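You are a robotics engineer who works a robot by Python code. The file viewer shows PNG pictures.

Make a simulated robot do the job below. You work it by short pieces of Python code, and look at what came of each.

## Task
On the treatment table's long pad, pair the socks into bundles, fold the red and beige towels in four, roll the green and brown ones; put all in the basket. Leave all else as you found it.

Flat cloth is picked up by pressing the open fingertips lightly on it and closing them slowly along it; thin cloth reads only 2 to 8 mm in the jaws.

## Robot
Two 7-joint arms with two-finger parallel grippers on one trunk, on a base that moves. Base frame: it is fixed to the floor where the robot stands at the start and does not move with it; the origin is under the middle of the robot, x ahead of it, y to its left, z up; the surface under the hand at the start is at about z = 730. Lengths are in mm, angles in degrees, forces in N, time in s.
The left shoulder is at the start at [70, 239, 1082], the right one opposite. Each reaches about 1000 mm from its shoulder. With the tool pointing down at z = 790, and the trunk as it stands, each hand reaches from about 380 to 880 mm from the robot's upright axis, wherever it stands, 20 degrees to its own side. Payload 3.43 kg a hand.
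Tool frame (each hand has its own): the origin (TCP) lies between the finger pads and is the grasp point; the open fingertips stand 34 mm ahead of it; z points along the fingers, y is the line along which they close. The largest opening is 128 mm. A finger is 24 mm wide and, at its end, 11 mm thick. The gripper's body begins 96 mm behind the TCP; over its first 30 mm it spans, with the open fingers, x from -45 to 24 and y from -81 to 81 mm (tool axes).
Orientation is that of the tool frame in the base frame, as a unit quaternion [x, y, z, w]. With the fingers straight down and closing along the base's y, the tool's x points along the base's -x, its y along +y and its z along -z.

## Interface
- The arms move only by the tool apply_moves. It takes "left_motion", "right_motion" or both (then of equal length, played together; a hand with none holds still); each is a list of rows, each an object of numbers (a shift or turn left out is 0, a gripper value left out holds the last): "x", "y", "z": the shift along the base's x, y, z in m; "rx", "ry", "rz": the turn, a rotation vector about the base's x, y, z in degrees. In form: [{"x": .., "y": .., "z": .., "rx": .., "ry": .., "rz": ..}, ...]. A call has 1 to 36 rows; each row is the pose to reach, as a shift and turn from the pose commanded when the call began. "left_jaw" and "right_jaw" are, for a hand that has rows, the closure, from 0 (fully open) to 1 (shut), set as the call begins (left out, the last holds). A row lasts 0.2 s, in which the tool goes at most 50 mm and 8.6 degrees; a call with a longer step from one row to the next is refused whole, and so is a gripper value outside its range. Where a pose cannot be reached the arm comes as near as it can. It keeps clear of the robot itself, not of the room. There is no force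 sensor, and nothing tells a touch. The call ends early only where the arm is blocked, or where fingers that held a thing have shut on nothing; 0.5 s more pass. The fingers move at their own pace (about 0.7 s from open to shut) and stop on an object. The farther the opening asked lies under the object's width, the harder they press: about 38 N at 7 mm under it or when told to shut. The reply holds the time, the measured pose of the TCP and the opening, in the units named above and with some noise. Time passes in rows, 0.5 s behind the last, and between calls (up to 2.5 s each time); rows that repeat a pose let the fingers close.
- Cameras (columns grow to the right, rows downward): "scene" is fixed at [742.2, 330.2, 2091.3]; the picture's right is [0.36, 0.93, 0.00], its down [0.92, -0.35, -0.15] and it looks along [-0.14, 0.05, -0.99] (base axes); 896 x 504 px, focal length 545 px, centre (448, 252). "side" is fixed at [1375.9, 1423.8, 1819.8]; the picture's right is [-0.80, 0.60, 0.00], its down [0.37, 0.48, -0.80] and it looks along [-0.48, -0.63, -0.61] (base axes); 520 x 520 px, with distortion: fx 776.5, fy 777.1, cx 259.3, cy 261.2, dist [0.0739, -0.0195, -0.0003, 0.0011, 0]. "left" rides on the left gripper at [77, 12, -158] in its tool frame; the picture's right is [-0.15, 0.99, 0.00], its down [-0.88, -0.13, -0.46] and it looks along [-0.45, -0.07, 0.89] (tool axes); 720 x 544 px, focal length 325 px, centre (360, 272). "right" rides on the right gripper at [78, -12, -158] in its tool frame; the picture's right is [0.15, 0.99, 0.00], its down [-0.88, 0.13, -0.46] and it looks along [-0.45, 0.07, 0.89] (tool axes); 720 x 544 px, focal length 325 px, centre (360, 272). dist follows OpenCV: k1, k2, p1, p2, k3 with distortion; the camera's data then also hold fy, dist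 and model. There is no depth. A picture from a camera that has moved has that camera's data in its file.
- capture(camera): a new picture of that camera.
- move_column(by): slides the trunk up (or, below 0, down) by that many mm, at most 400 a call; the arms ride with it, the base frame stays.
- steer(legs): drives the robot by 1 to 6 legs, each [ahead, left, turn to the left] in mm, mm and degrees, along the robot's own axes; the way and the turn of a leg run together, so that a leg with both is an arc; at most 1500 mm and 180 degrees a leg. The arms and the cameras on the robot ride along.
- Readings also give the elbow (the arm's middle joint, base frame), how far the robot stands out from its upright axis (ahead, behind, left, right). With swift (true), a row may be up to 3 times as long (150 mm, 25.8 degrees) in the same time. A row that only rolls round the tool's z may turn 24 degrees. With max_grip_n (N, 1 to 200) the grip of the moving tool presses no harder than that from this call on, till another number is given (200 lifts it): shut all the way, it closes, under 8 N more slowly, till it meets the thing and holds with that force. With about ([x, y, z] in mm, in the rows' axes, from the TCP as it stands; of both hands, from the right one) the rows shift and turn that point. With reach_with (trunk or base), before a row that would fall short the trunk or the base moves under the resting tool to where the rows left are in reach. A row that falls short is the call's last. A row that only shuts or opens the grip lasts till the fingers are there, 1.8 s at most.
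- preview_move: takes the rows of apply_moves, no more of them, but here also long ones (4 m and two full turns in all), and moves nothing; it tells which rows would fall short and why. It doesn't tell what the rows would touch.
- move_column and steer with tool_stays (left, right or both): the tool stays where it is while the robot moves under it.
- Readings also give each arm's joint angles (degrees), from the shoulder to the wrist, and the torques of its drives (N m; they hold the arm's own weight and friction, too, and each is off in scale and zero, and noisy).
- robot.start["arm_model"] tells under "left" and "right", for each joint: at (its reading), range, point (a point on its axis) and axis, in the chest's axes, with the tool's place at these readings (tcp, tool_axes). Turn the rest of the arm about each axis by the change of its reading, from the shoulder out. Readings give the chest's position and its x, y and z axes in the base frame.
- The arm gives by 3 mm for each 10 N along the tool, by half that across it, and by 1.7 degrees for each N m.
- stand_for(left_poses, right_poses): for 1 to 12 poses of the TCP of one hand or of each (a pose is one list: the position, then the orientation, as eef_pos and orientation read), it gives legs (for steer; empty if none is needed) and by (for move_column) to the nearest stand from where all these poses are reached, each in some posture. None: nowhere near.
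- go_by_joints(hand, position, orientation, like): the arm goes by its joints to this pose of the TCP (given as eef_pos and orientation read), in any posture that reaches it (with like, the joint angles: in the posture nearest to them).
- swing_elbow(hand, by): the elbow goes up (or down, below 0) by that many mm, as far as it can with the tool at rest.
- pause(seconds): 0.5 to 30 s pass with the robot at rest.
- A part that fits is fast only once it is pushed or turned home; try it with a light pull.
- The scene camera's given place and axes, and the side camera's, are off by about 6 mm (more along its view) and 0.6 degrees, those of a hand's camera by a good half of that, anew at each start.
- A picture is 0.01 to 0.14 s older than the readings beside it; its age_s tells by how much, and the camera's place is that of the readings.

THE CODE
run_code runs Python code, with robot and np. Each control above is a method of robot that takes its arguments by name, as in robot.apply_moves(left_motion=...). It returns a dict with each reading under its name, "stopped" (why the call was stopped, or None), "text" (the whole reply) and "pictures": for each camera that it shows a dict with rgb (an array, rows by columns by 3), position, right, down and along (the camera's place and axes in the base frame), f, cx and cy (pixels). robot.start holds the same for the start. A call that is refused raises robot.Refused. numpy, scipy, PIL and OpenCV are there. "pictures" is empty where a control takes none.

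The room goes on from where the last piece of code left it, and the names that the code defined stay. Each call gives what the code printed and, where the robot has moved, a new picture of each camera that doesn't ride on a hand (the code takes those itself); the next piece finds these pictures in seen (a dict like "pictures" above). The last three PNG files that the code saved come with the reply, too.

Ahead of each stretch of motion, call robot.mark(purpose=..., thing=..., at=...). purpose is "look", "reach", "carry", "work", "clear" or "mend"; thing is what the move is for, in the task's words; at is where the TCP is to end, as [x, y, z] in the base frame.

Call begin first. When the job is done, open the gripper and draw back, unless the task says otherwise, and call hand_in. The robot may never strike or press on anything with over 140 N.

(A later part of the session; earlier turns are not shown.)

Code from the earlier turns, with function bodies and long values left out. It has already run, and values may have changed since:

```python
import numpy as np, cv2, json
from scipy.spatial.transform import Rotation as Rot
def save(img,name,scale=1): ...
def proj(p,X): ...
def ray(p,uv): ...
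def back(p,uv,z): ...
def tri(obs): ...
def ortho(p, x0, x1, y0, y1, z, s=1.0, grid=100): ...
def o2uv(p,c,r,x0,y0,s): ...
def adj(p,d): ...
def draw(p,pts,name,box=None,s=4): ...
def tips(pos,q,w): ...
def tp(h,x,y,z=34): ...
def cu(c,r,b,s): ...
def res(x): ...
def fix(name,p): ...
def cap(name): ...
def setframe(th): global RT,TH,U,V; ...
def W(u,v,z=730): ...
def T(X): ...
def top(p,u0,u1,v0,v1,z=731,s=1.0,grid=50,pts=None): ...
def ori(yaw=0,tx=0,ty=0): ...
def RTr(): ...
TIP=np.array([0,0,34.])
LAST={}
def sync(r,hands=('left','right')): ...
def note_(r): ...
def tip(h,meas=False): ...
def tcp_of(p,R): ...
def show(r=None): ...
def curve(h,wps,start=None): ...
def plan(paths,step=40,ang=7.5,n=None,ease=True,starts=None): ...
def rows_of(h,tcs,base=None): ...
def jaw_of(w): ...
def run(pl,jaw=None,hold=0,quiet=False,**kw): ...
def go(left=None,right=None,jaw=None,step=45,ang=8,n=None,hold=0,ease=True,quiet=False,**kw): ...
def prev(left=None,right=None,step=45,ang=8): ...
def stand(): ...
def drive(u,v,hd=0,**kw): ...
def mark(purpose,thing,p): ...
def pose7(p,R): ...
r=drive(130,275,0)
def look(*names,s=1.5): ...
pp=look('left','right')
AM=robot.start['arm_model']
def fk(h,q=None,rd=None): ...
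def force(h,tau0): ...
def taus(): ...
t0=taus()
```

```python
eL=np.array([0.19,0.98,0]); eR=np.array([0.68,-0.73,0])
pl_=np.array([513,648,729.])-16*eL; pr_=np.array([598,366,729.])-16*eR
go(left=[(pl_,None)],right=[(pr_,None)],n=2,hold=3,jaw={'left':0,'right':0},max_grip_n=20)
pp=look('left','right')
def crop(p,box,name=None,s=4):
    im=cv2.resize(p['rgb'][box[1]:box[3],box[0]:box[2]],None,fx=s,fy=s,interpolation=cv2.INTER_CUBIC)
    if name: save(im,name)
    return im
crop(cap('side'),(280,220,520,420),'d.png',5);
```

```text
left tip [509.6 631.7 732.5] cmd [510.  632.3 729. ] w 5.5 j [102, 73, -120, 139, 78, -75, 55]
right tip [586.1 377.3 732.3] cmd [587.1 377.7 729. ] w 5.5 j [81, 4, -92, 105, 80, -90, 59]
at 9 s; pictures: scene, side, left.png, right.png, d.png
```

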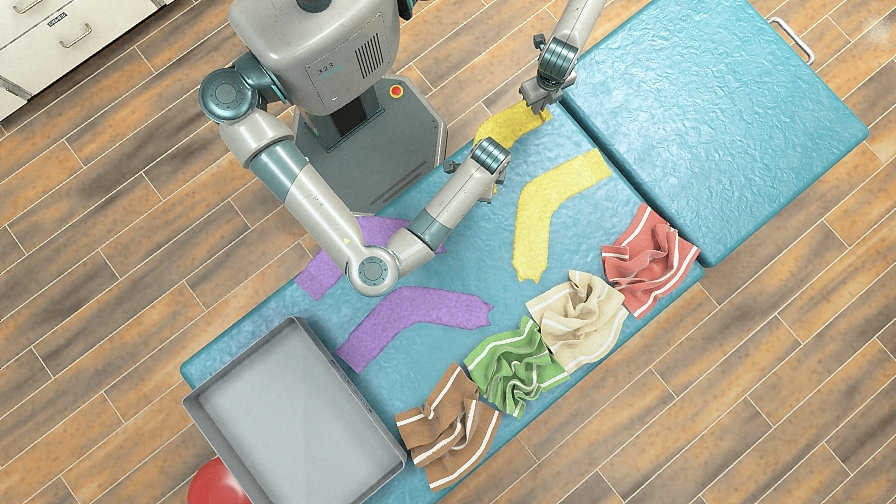

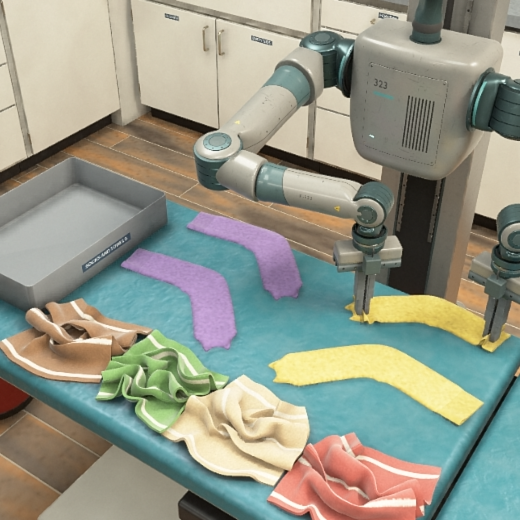

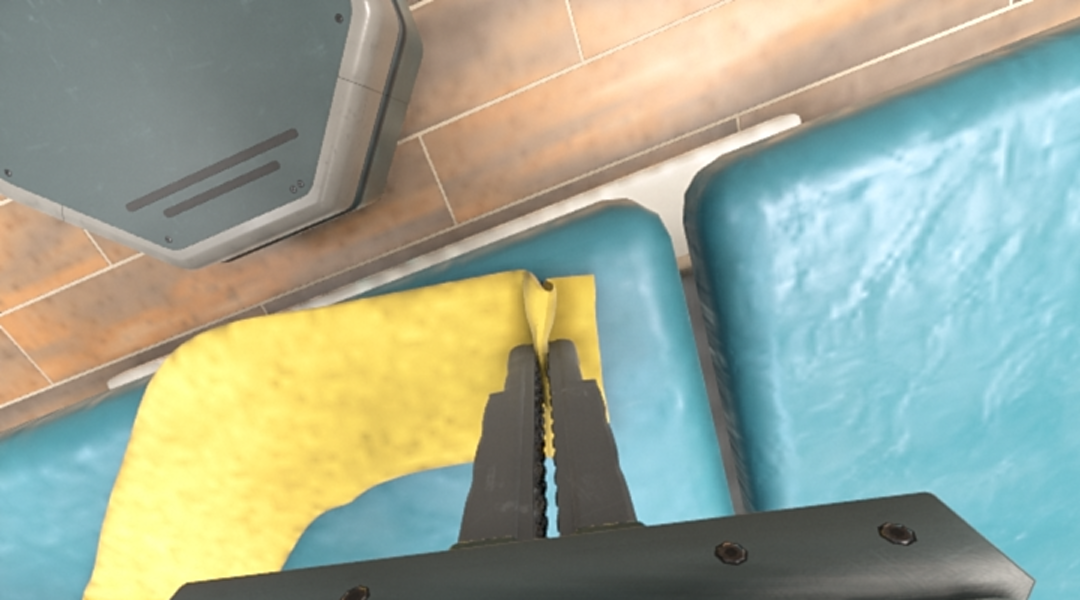

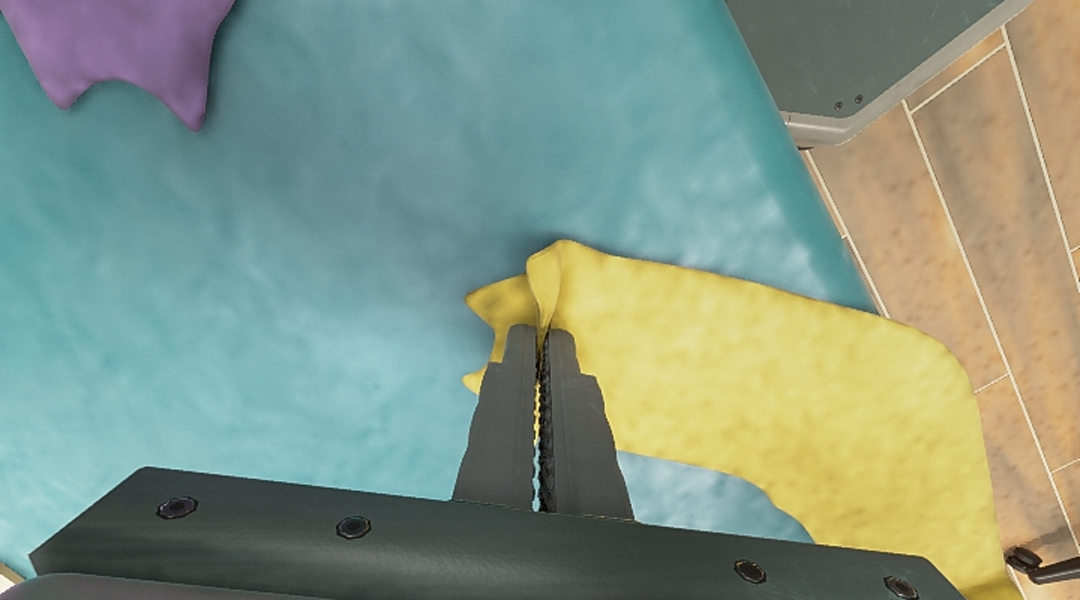

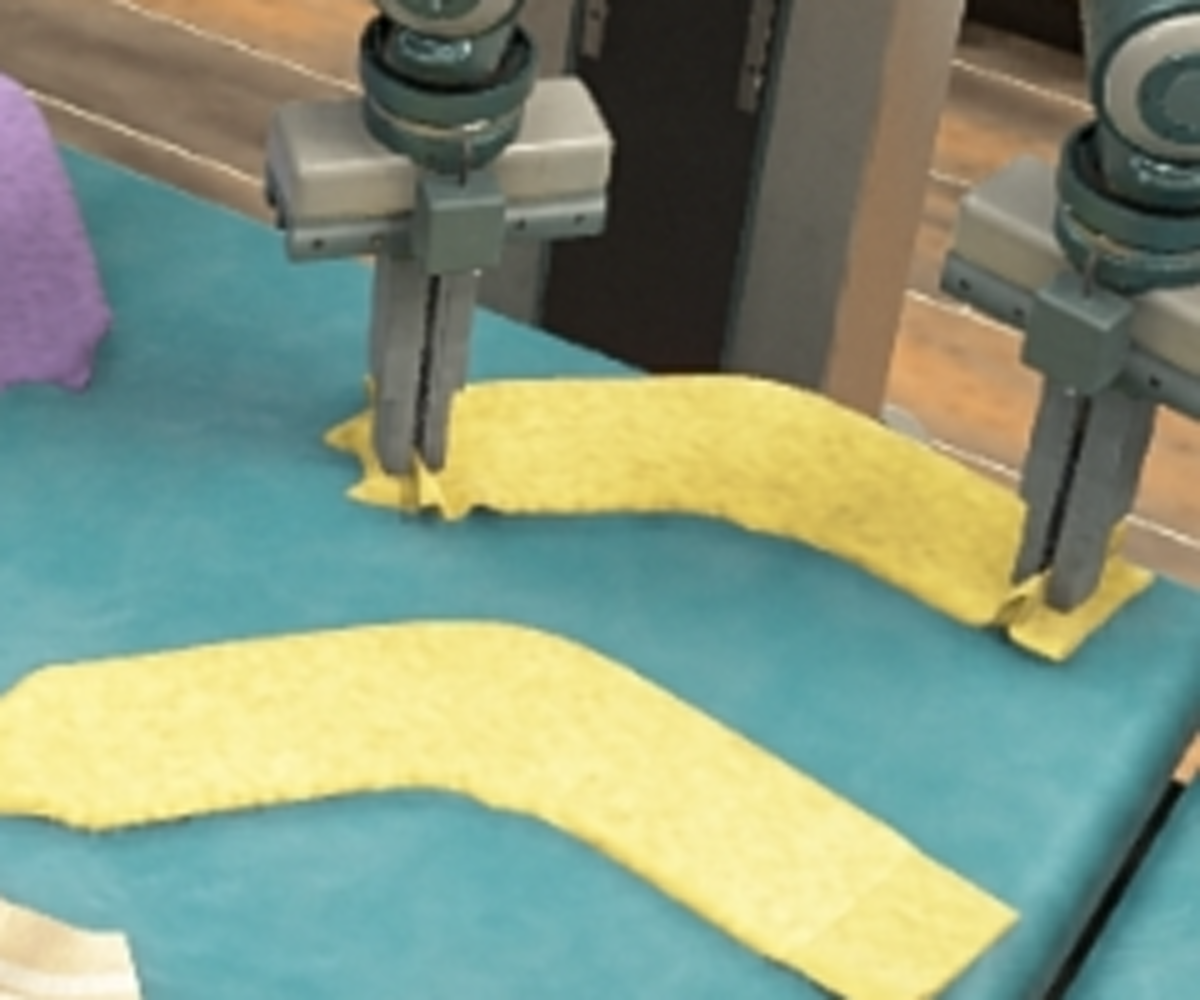

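```python
mark('carry','near yellow sock onto its mate',(714,617,736))
go(left=[((530,630,780),None),((620,623,805),None),((695,618,775),None),((714,617,737),None)],
   right=[((608,378,780),None),((702,375,805),None),((782,373,775),None),((801,372,737),None)],step=30)
pp=look('left','right')
crop(cap('side'),(240,240,520,460),'d.png',5);
```

```text
left tip [713.3 616.2 738.6] cmd [714. 617. 737.] w 4.3 j [100, 53, -115, 104, 91, -72, 38]
right tip [800.6 371.3 738.8] cmd [801. 372. 737.] w 3.5 j [83, -2, -89, 62, 82, -88, 22]
at 13 s; pictures: scene, side, left.png, right.png, d.png
```

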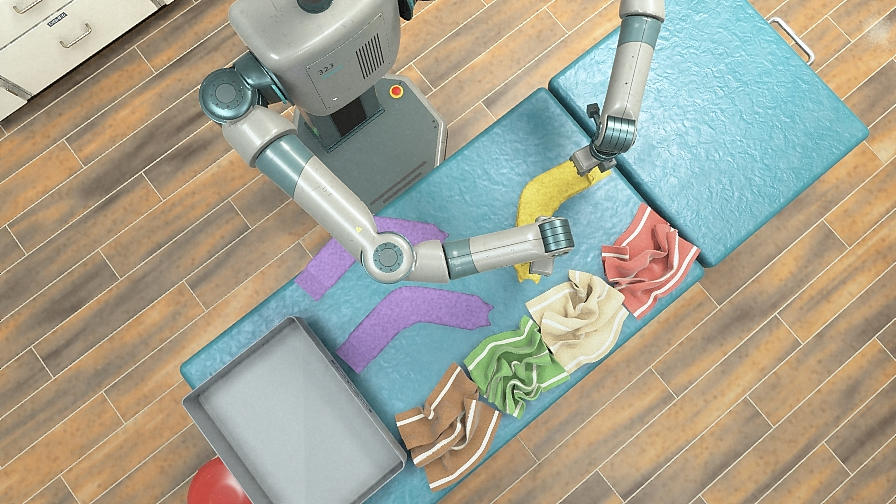

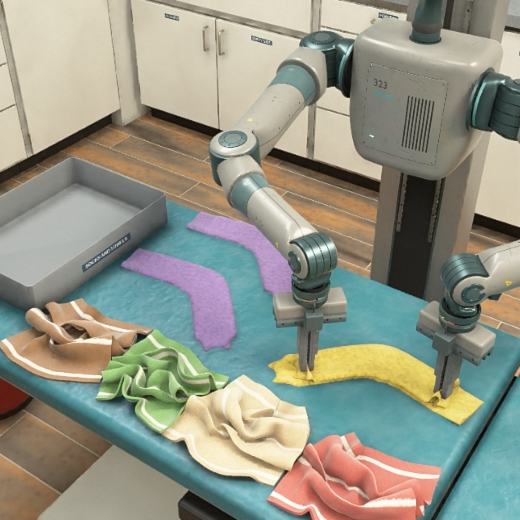

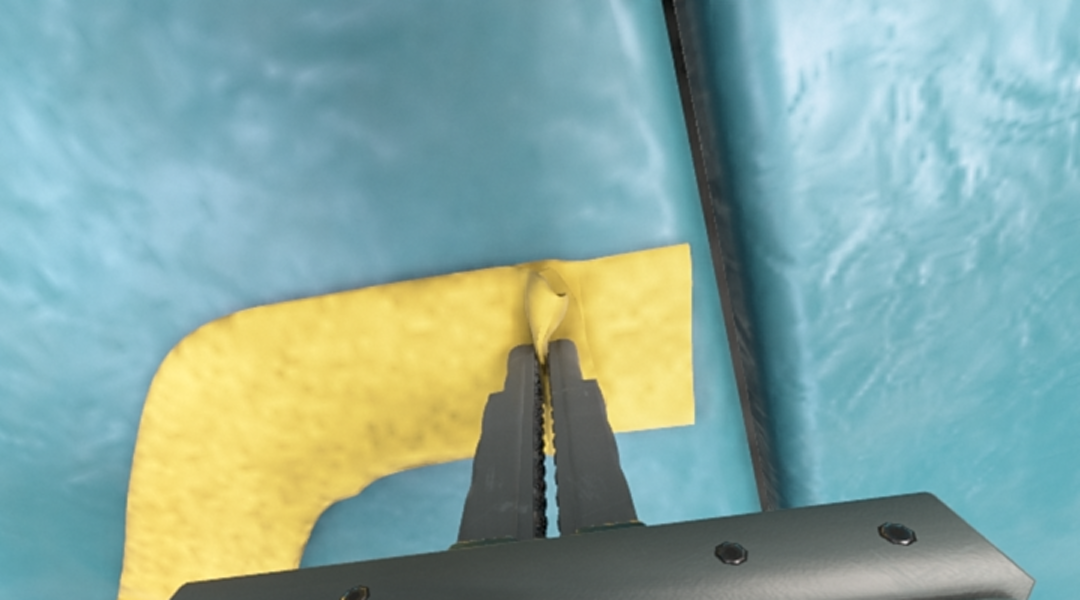

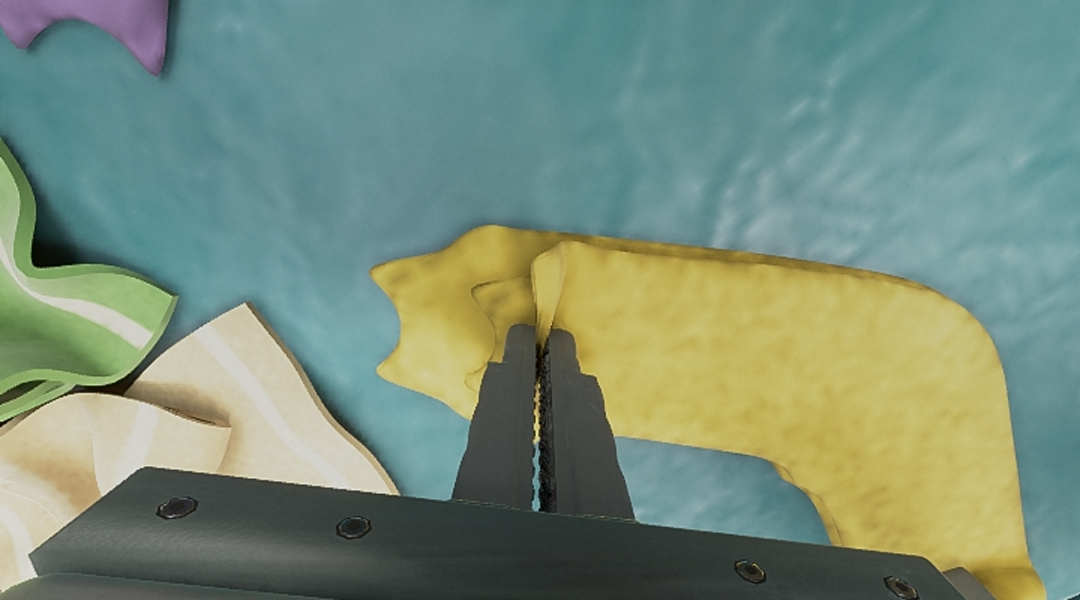

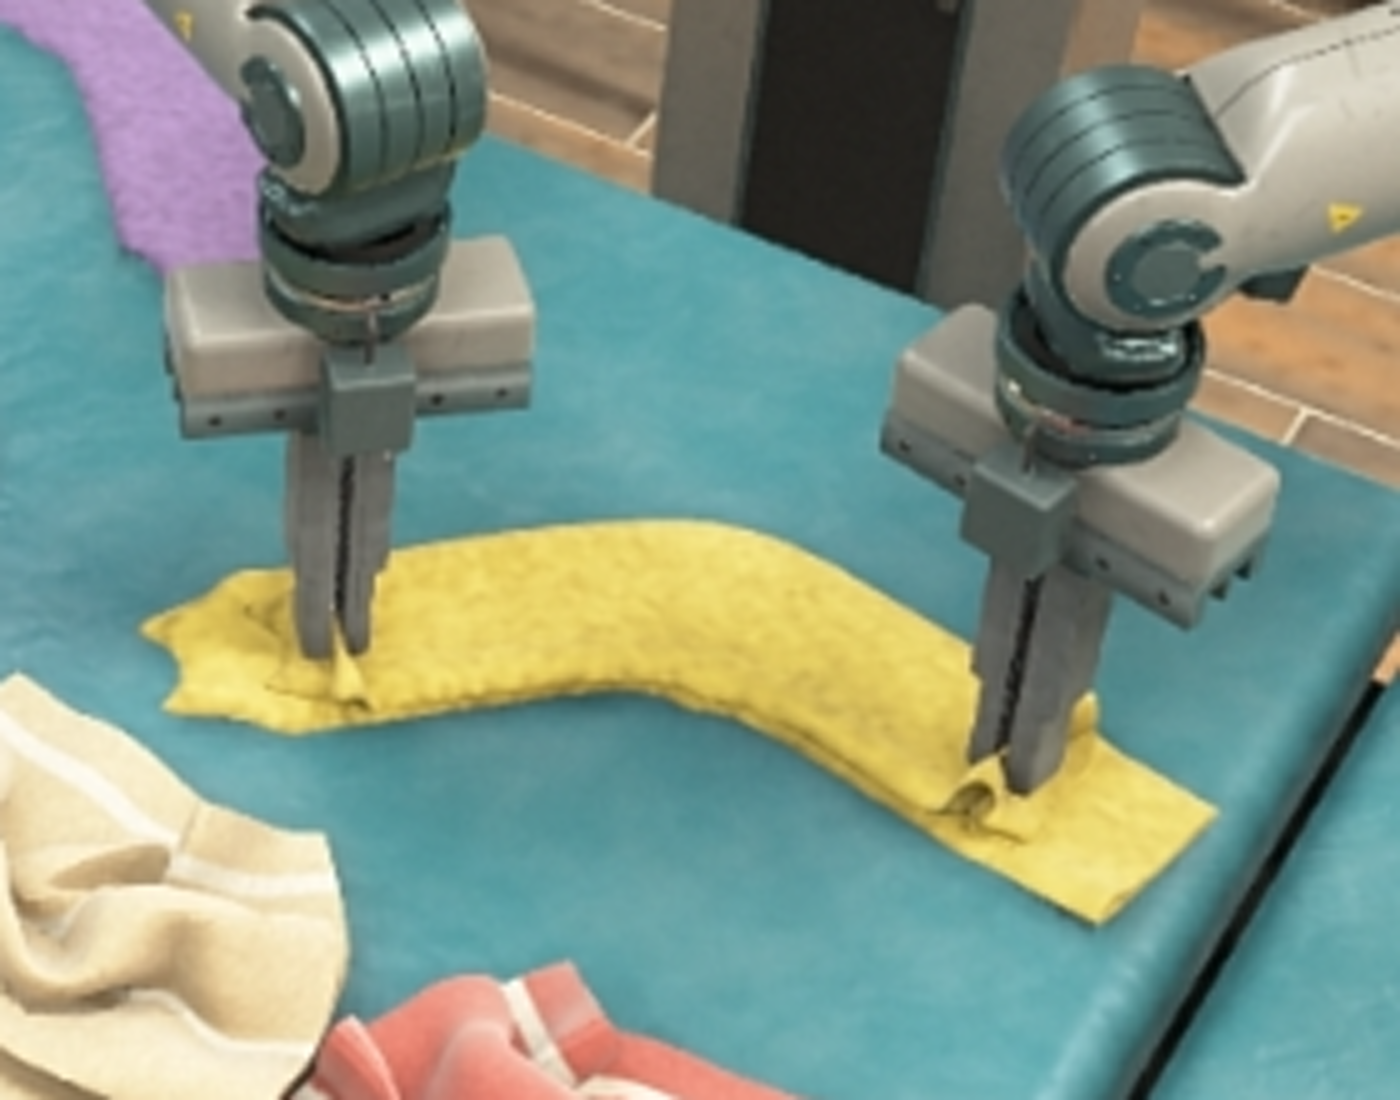

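```python
mark('clear','yellow sock',(718,640,742))
go(left=[(np.array([714,617,741.])+22*eL,None)],right=[(np.array([801,372,741.])+22*eR,None)],n=2,jaw={'left':56,'right':56})
pp=look('left','right')
crop(cap('side'),(240,240,520,460),'d.png',5);
```

```text
left tip [717.4 638.2 742. ] cmd [718.2 638.6 741. ] w 56.2 j [100, 54, -116, 102, 92, -72, 35]
right tip [815.4 354.7 741.6] cmd [816.  355.9 741. ] w 56.2 j [83, -1, -88, 61, 83, -88, 19]
at 15 s; pictures: scene, side, left.png, right.png, d.png
```

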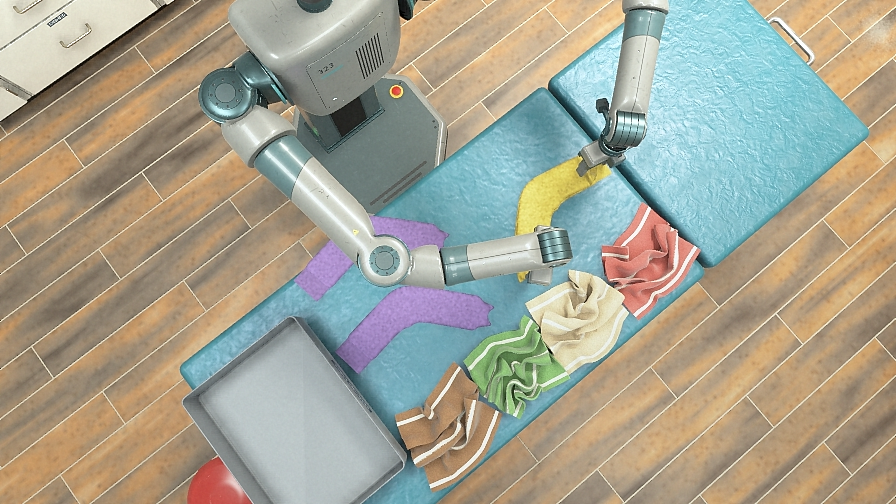

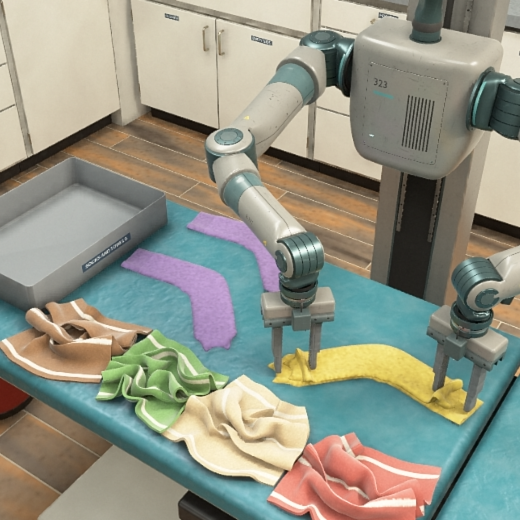

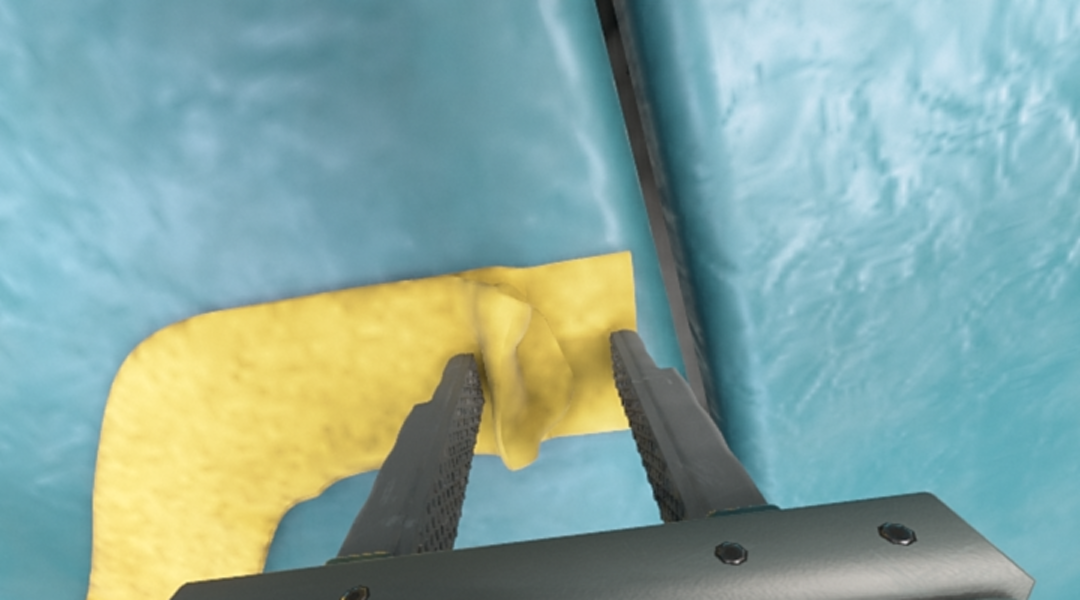

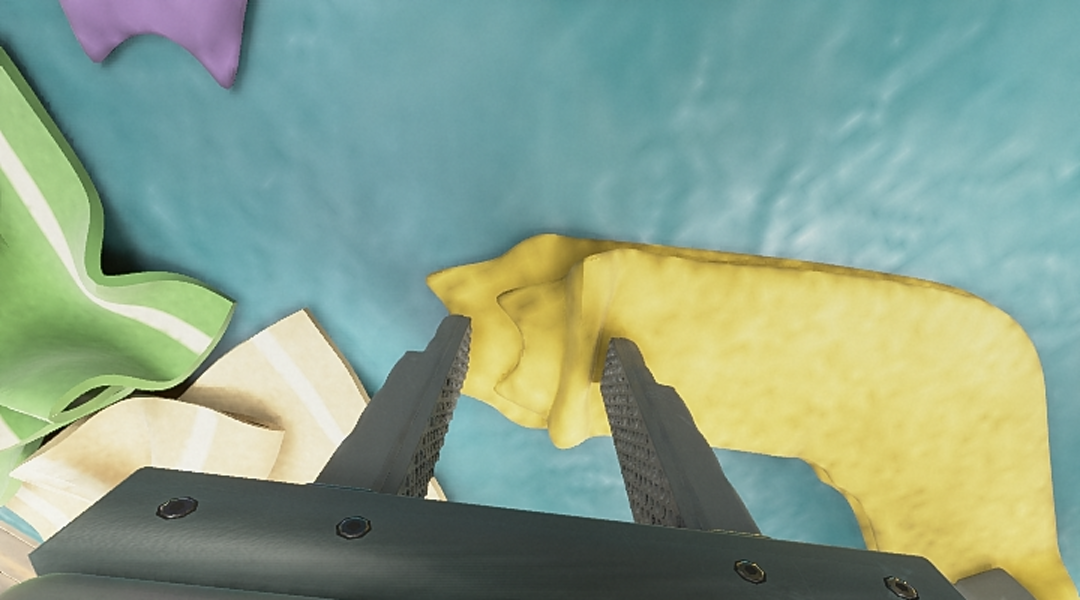

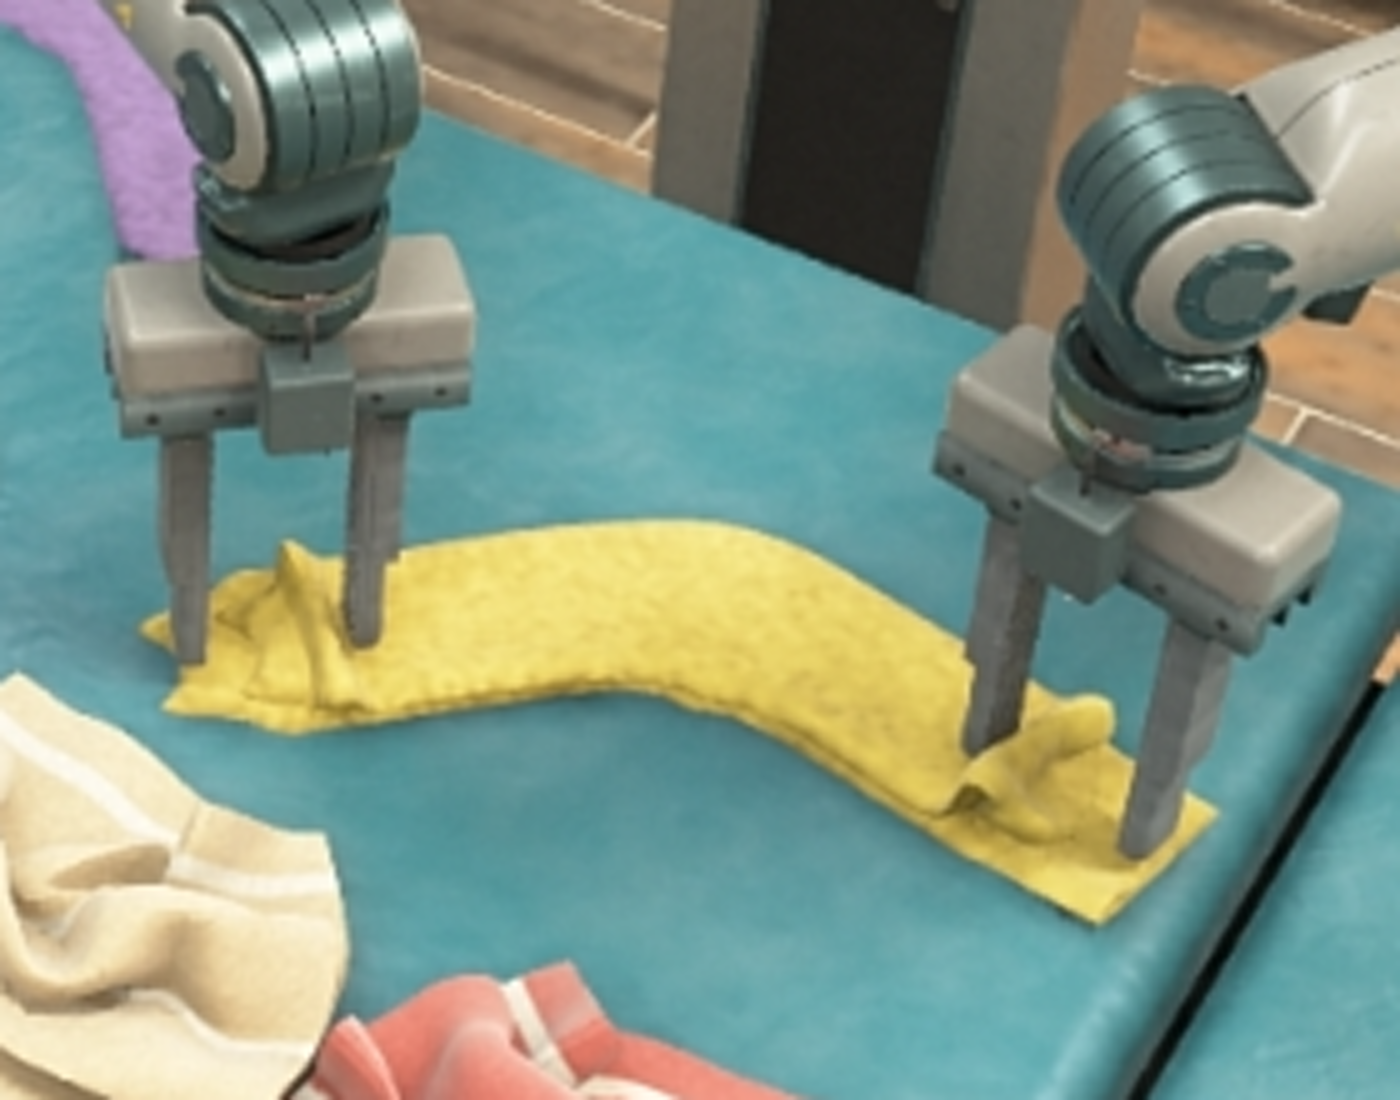

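```python
mark('reach','both yellow socks',(717,634,731))
t0=taus()
pl_=np.array([717.3,634,730.3]); pr_=np.array([811.5,360.7,730.3])
go(left=[(pl_,ori(-11,-3))],right=[(pr_,ori(43,3))],n=2)
for h in t0: print(h,force(h,t0[h])[0])
go(left=[(pl_-10*eL,None)],right=[(pr_-10*eR,None)],n=1,hold=3,jaw={'left':0,'right':0},max_grip_n=35)
pp=look('left','right')
crop(cap('side'),(240,240,520,460),'d.png',5);
```

```text
left tip [717.2 634.3 734.2] cmd [717.3 634.  730.3] w 56.6 j [99, 55, -115, 101, 94, -70, 32]
right tip [811.2 359.5 733.4] cmd [811.5 360.7 730.3] w 56.2 j [82, -1, -87, 59, 84, -87, 17]
left [0.  1.2 5.9]
right [ 0.8 -1.5  2.5]
left tip [715.1 624.4 733.6] cmd [715.4 624.2 730.3] w 7.0 j [99, 54, -115, 102, 94, -70, 34]
right tip [803.8 367.7 733.8] cmd [804.7 368.  730.3] w 6.2 j [81, -1, -87, 60, 84, -87, 18]
at 17 s; pictures: scene, side, left.png, right.png, d.png
```

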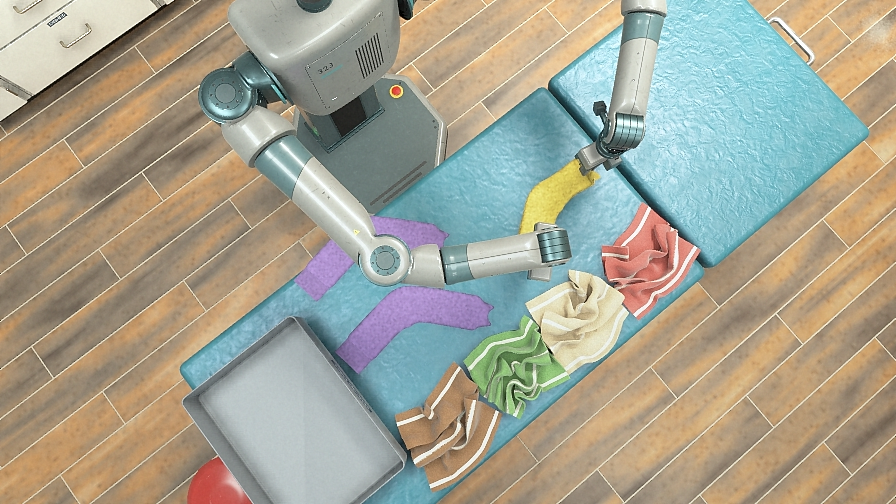

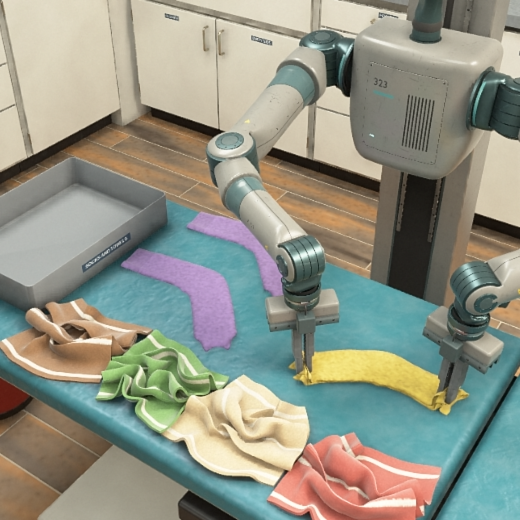

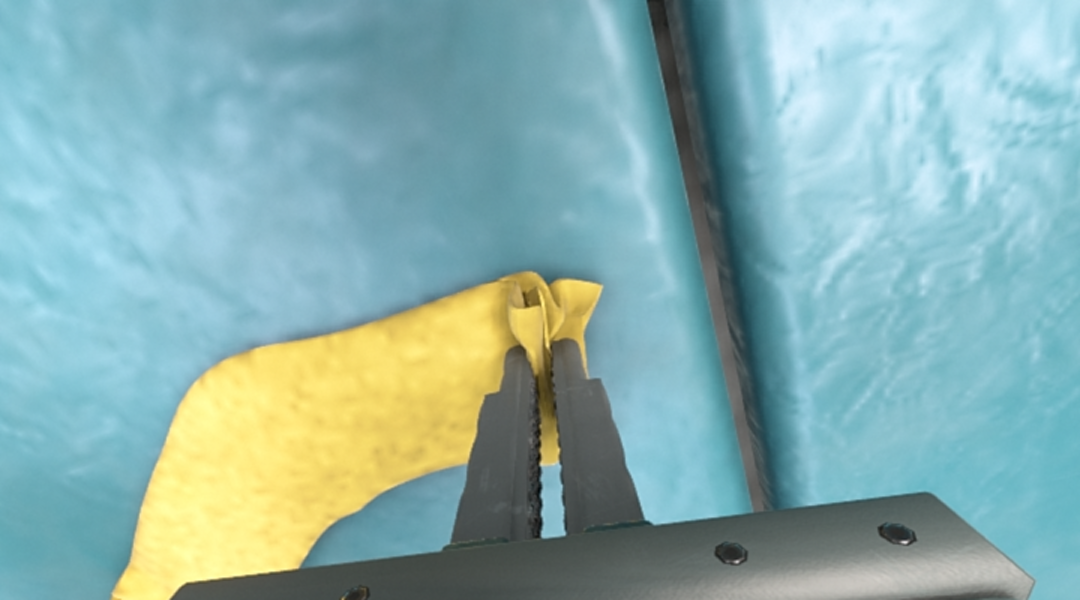

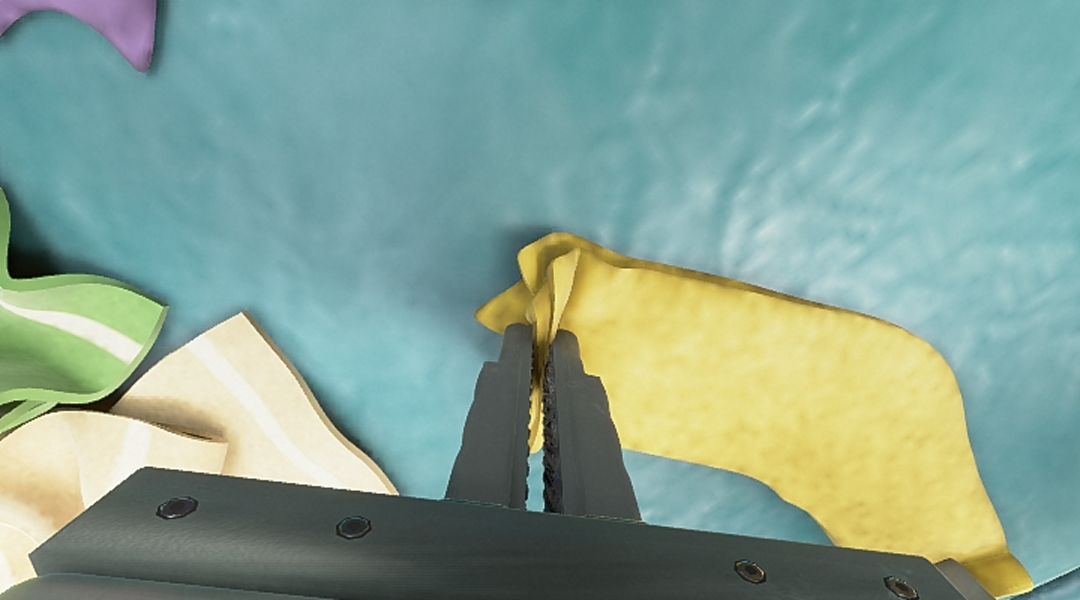

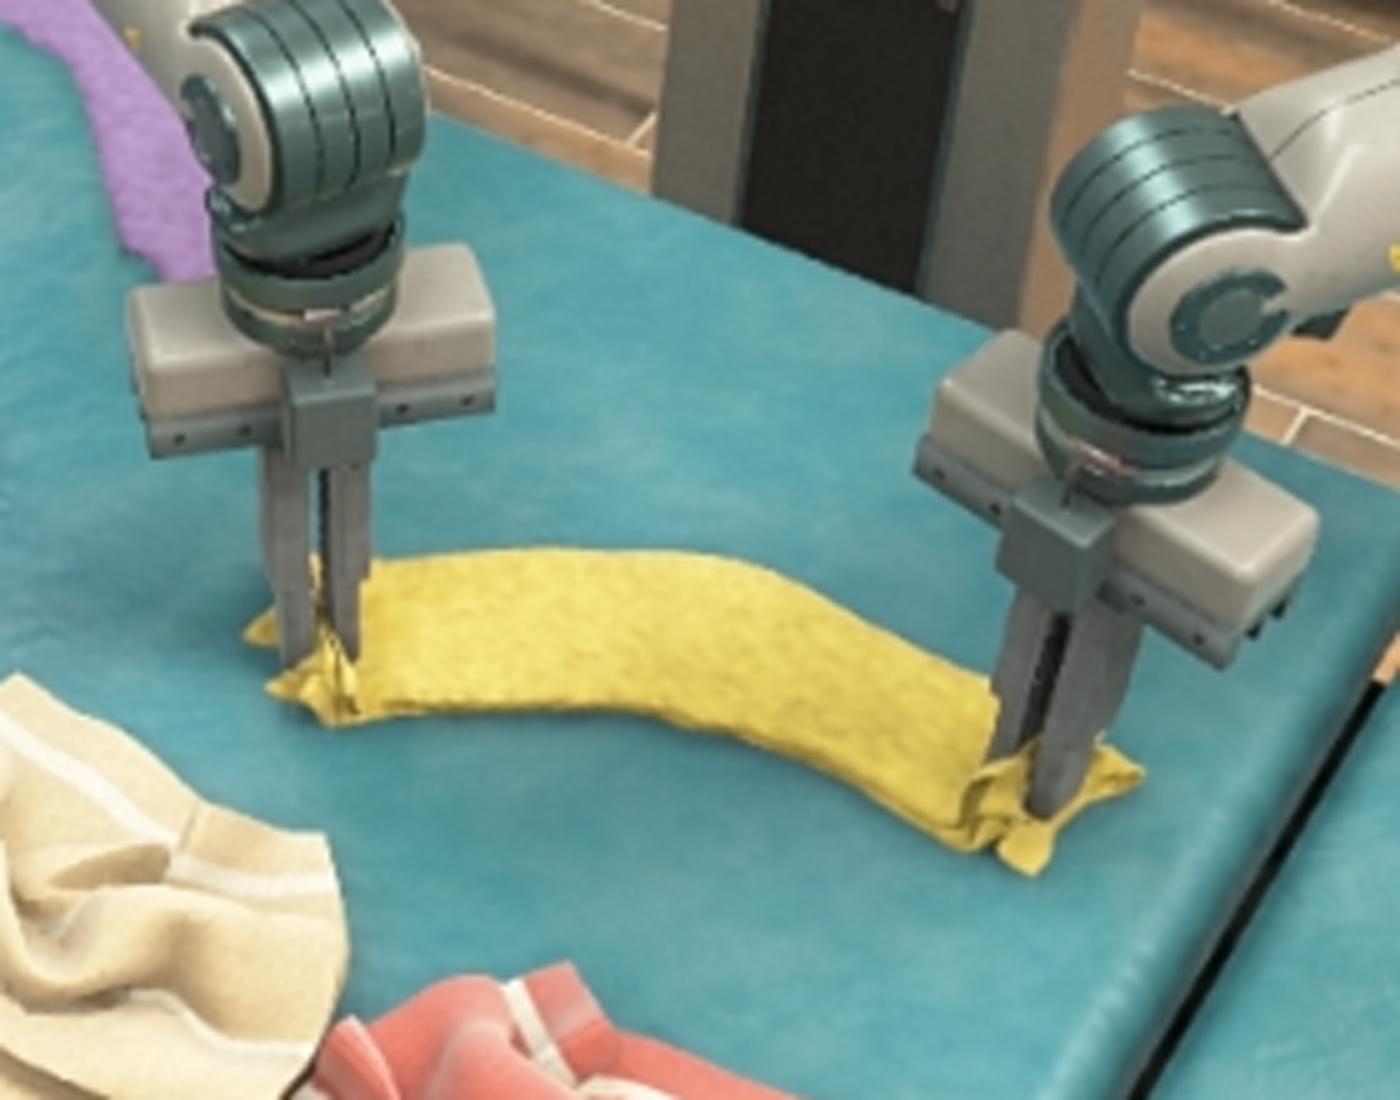

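```python
def views(u0,u1,v0,v1,z=733,s=2,pts=None,name='o1.png',cams=('scene','side')):
    ims=[top(cap(c),u0,u1,v0,v1,z,s,pts=pts) for c in cams]
    im=np.hstack(ims) if ims[0].shape[1]<ims[0].shape[0]*1.5 else np.vstack(ims)
    save(im,name)
views(600,900,300,700,734,2.5)
```

```text
at 17 s; pictures: o1.png
```

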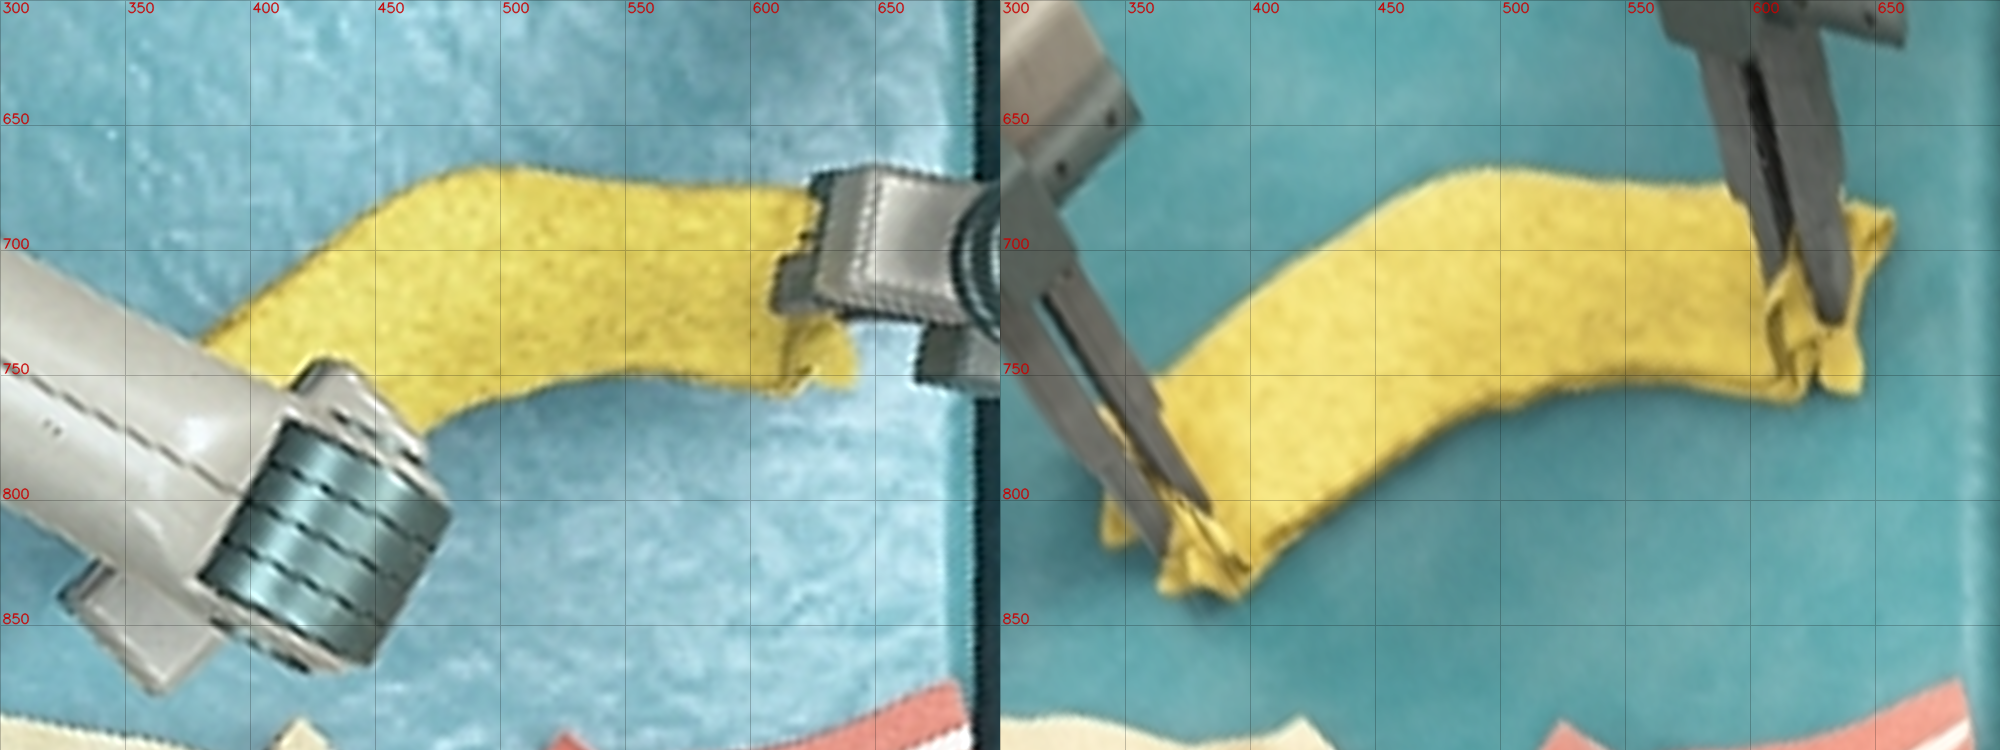

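```python
Lw=[((714,618,736),ori(-11,-15)),((714,616,739),ori(-11,-28)),((714,616,740),ori(-11,-35)),((714,616,740),ori(-11,-35))]
Rw=[((795,381,775),ori(40,3)),((766,421,803),ori(38,-12)),((738,460,785),ori(36,-28)),((728,475,753),ori(35,-35))]
prev(left=Lw,right=Rw,step=25,ang=7)
mark('work','yellow socks: fold toes to heel',(728,475,753))
go(left=Lw,right=Rw,step=25,ang=7)
pp=look('left','right')
crop(cap('side'),(240,240,520,460),'d.png',5);
```

```text
11 rows; right hand would fall short: row 9, 10, 11 (row 9: joint 2 at its end (1 is at the shoulder); short by 4.0 mm and 1.0 degrees; no clear posture reaches the last pose from here; it does with the base 71.0 mm ahead and 71.0 to the left; it does with the tool turned by [9.0, 12.0, 0.0] degrees about the base axes; with reach_with the robot looks for a place from which the rows are in reach)
left tip [713.8 615.7 741.7] cmd [714. 616. 740.] w 7.0 j [87, 60, -104, 85, 126, -68, 2]
right tip [737.1 458.8 785.7] cmd [728. 475. 753.] w 5.5 j [86, -23, -94, 58, 68, -106, 44]
at 21 s; pictures: scene, side, left.png, right.png, d.png
```

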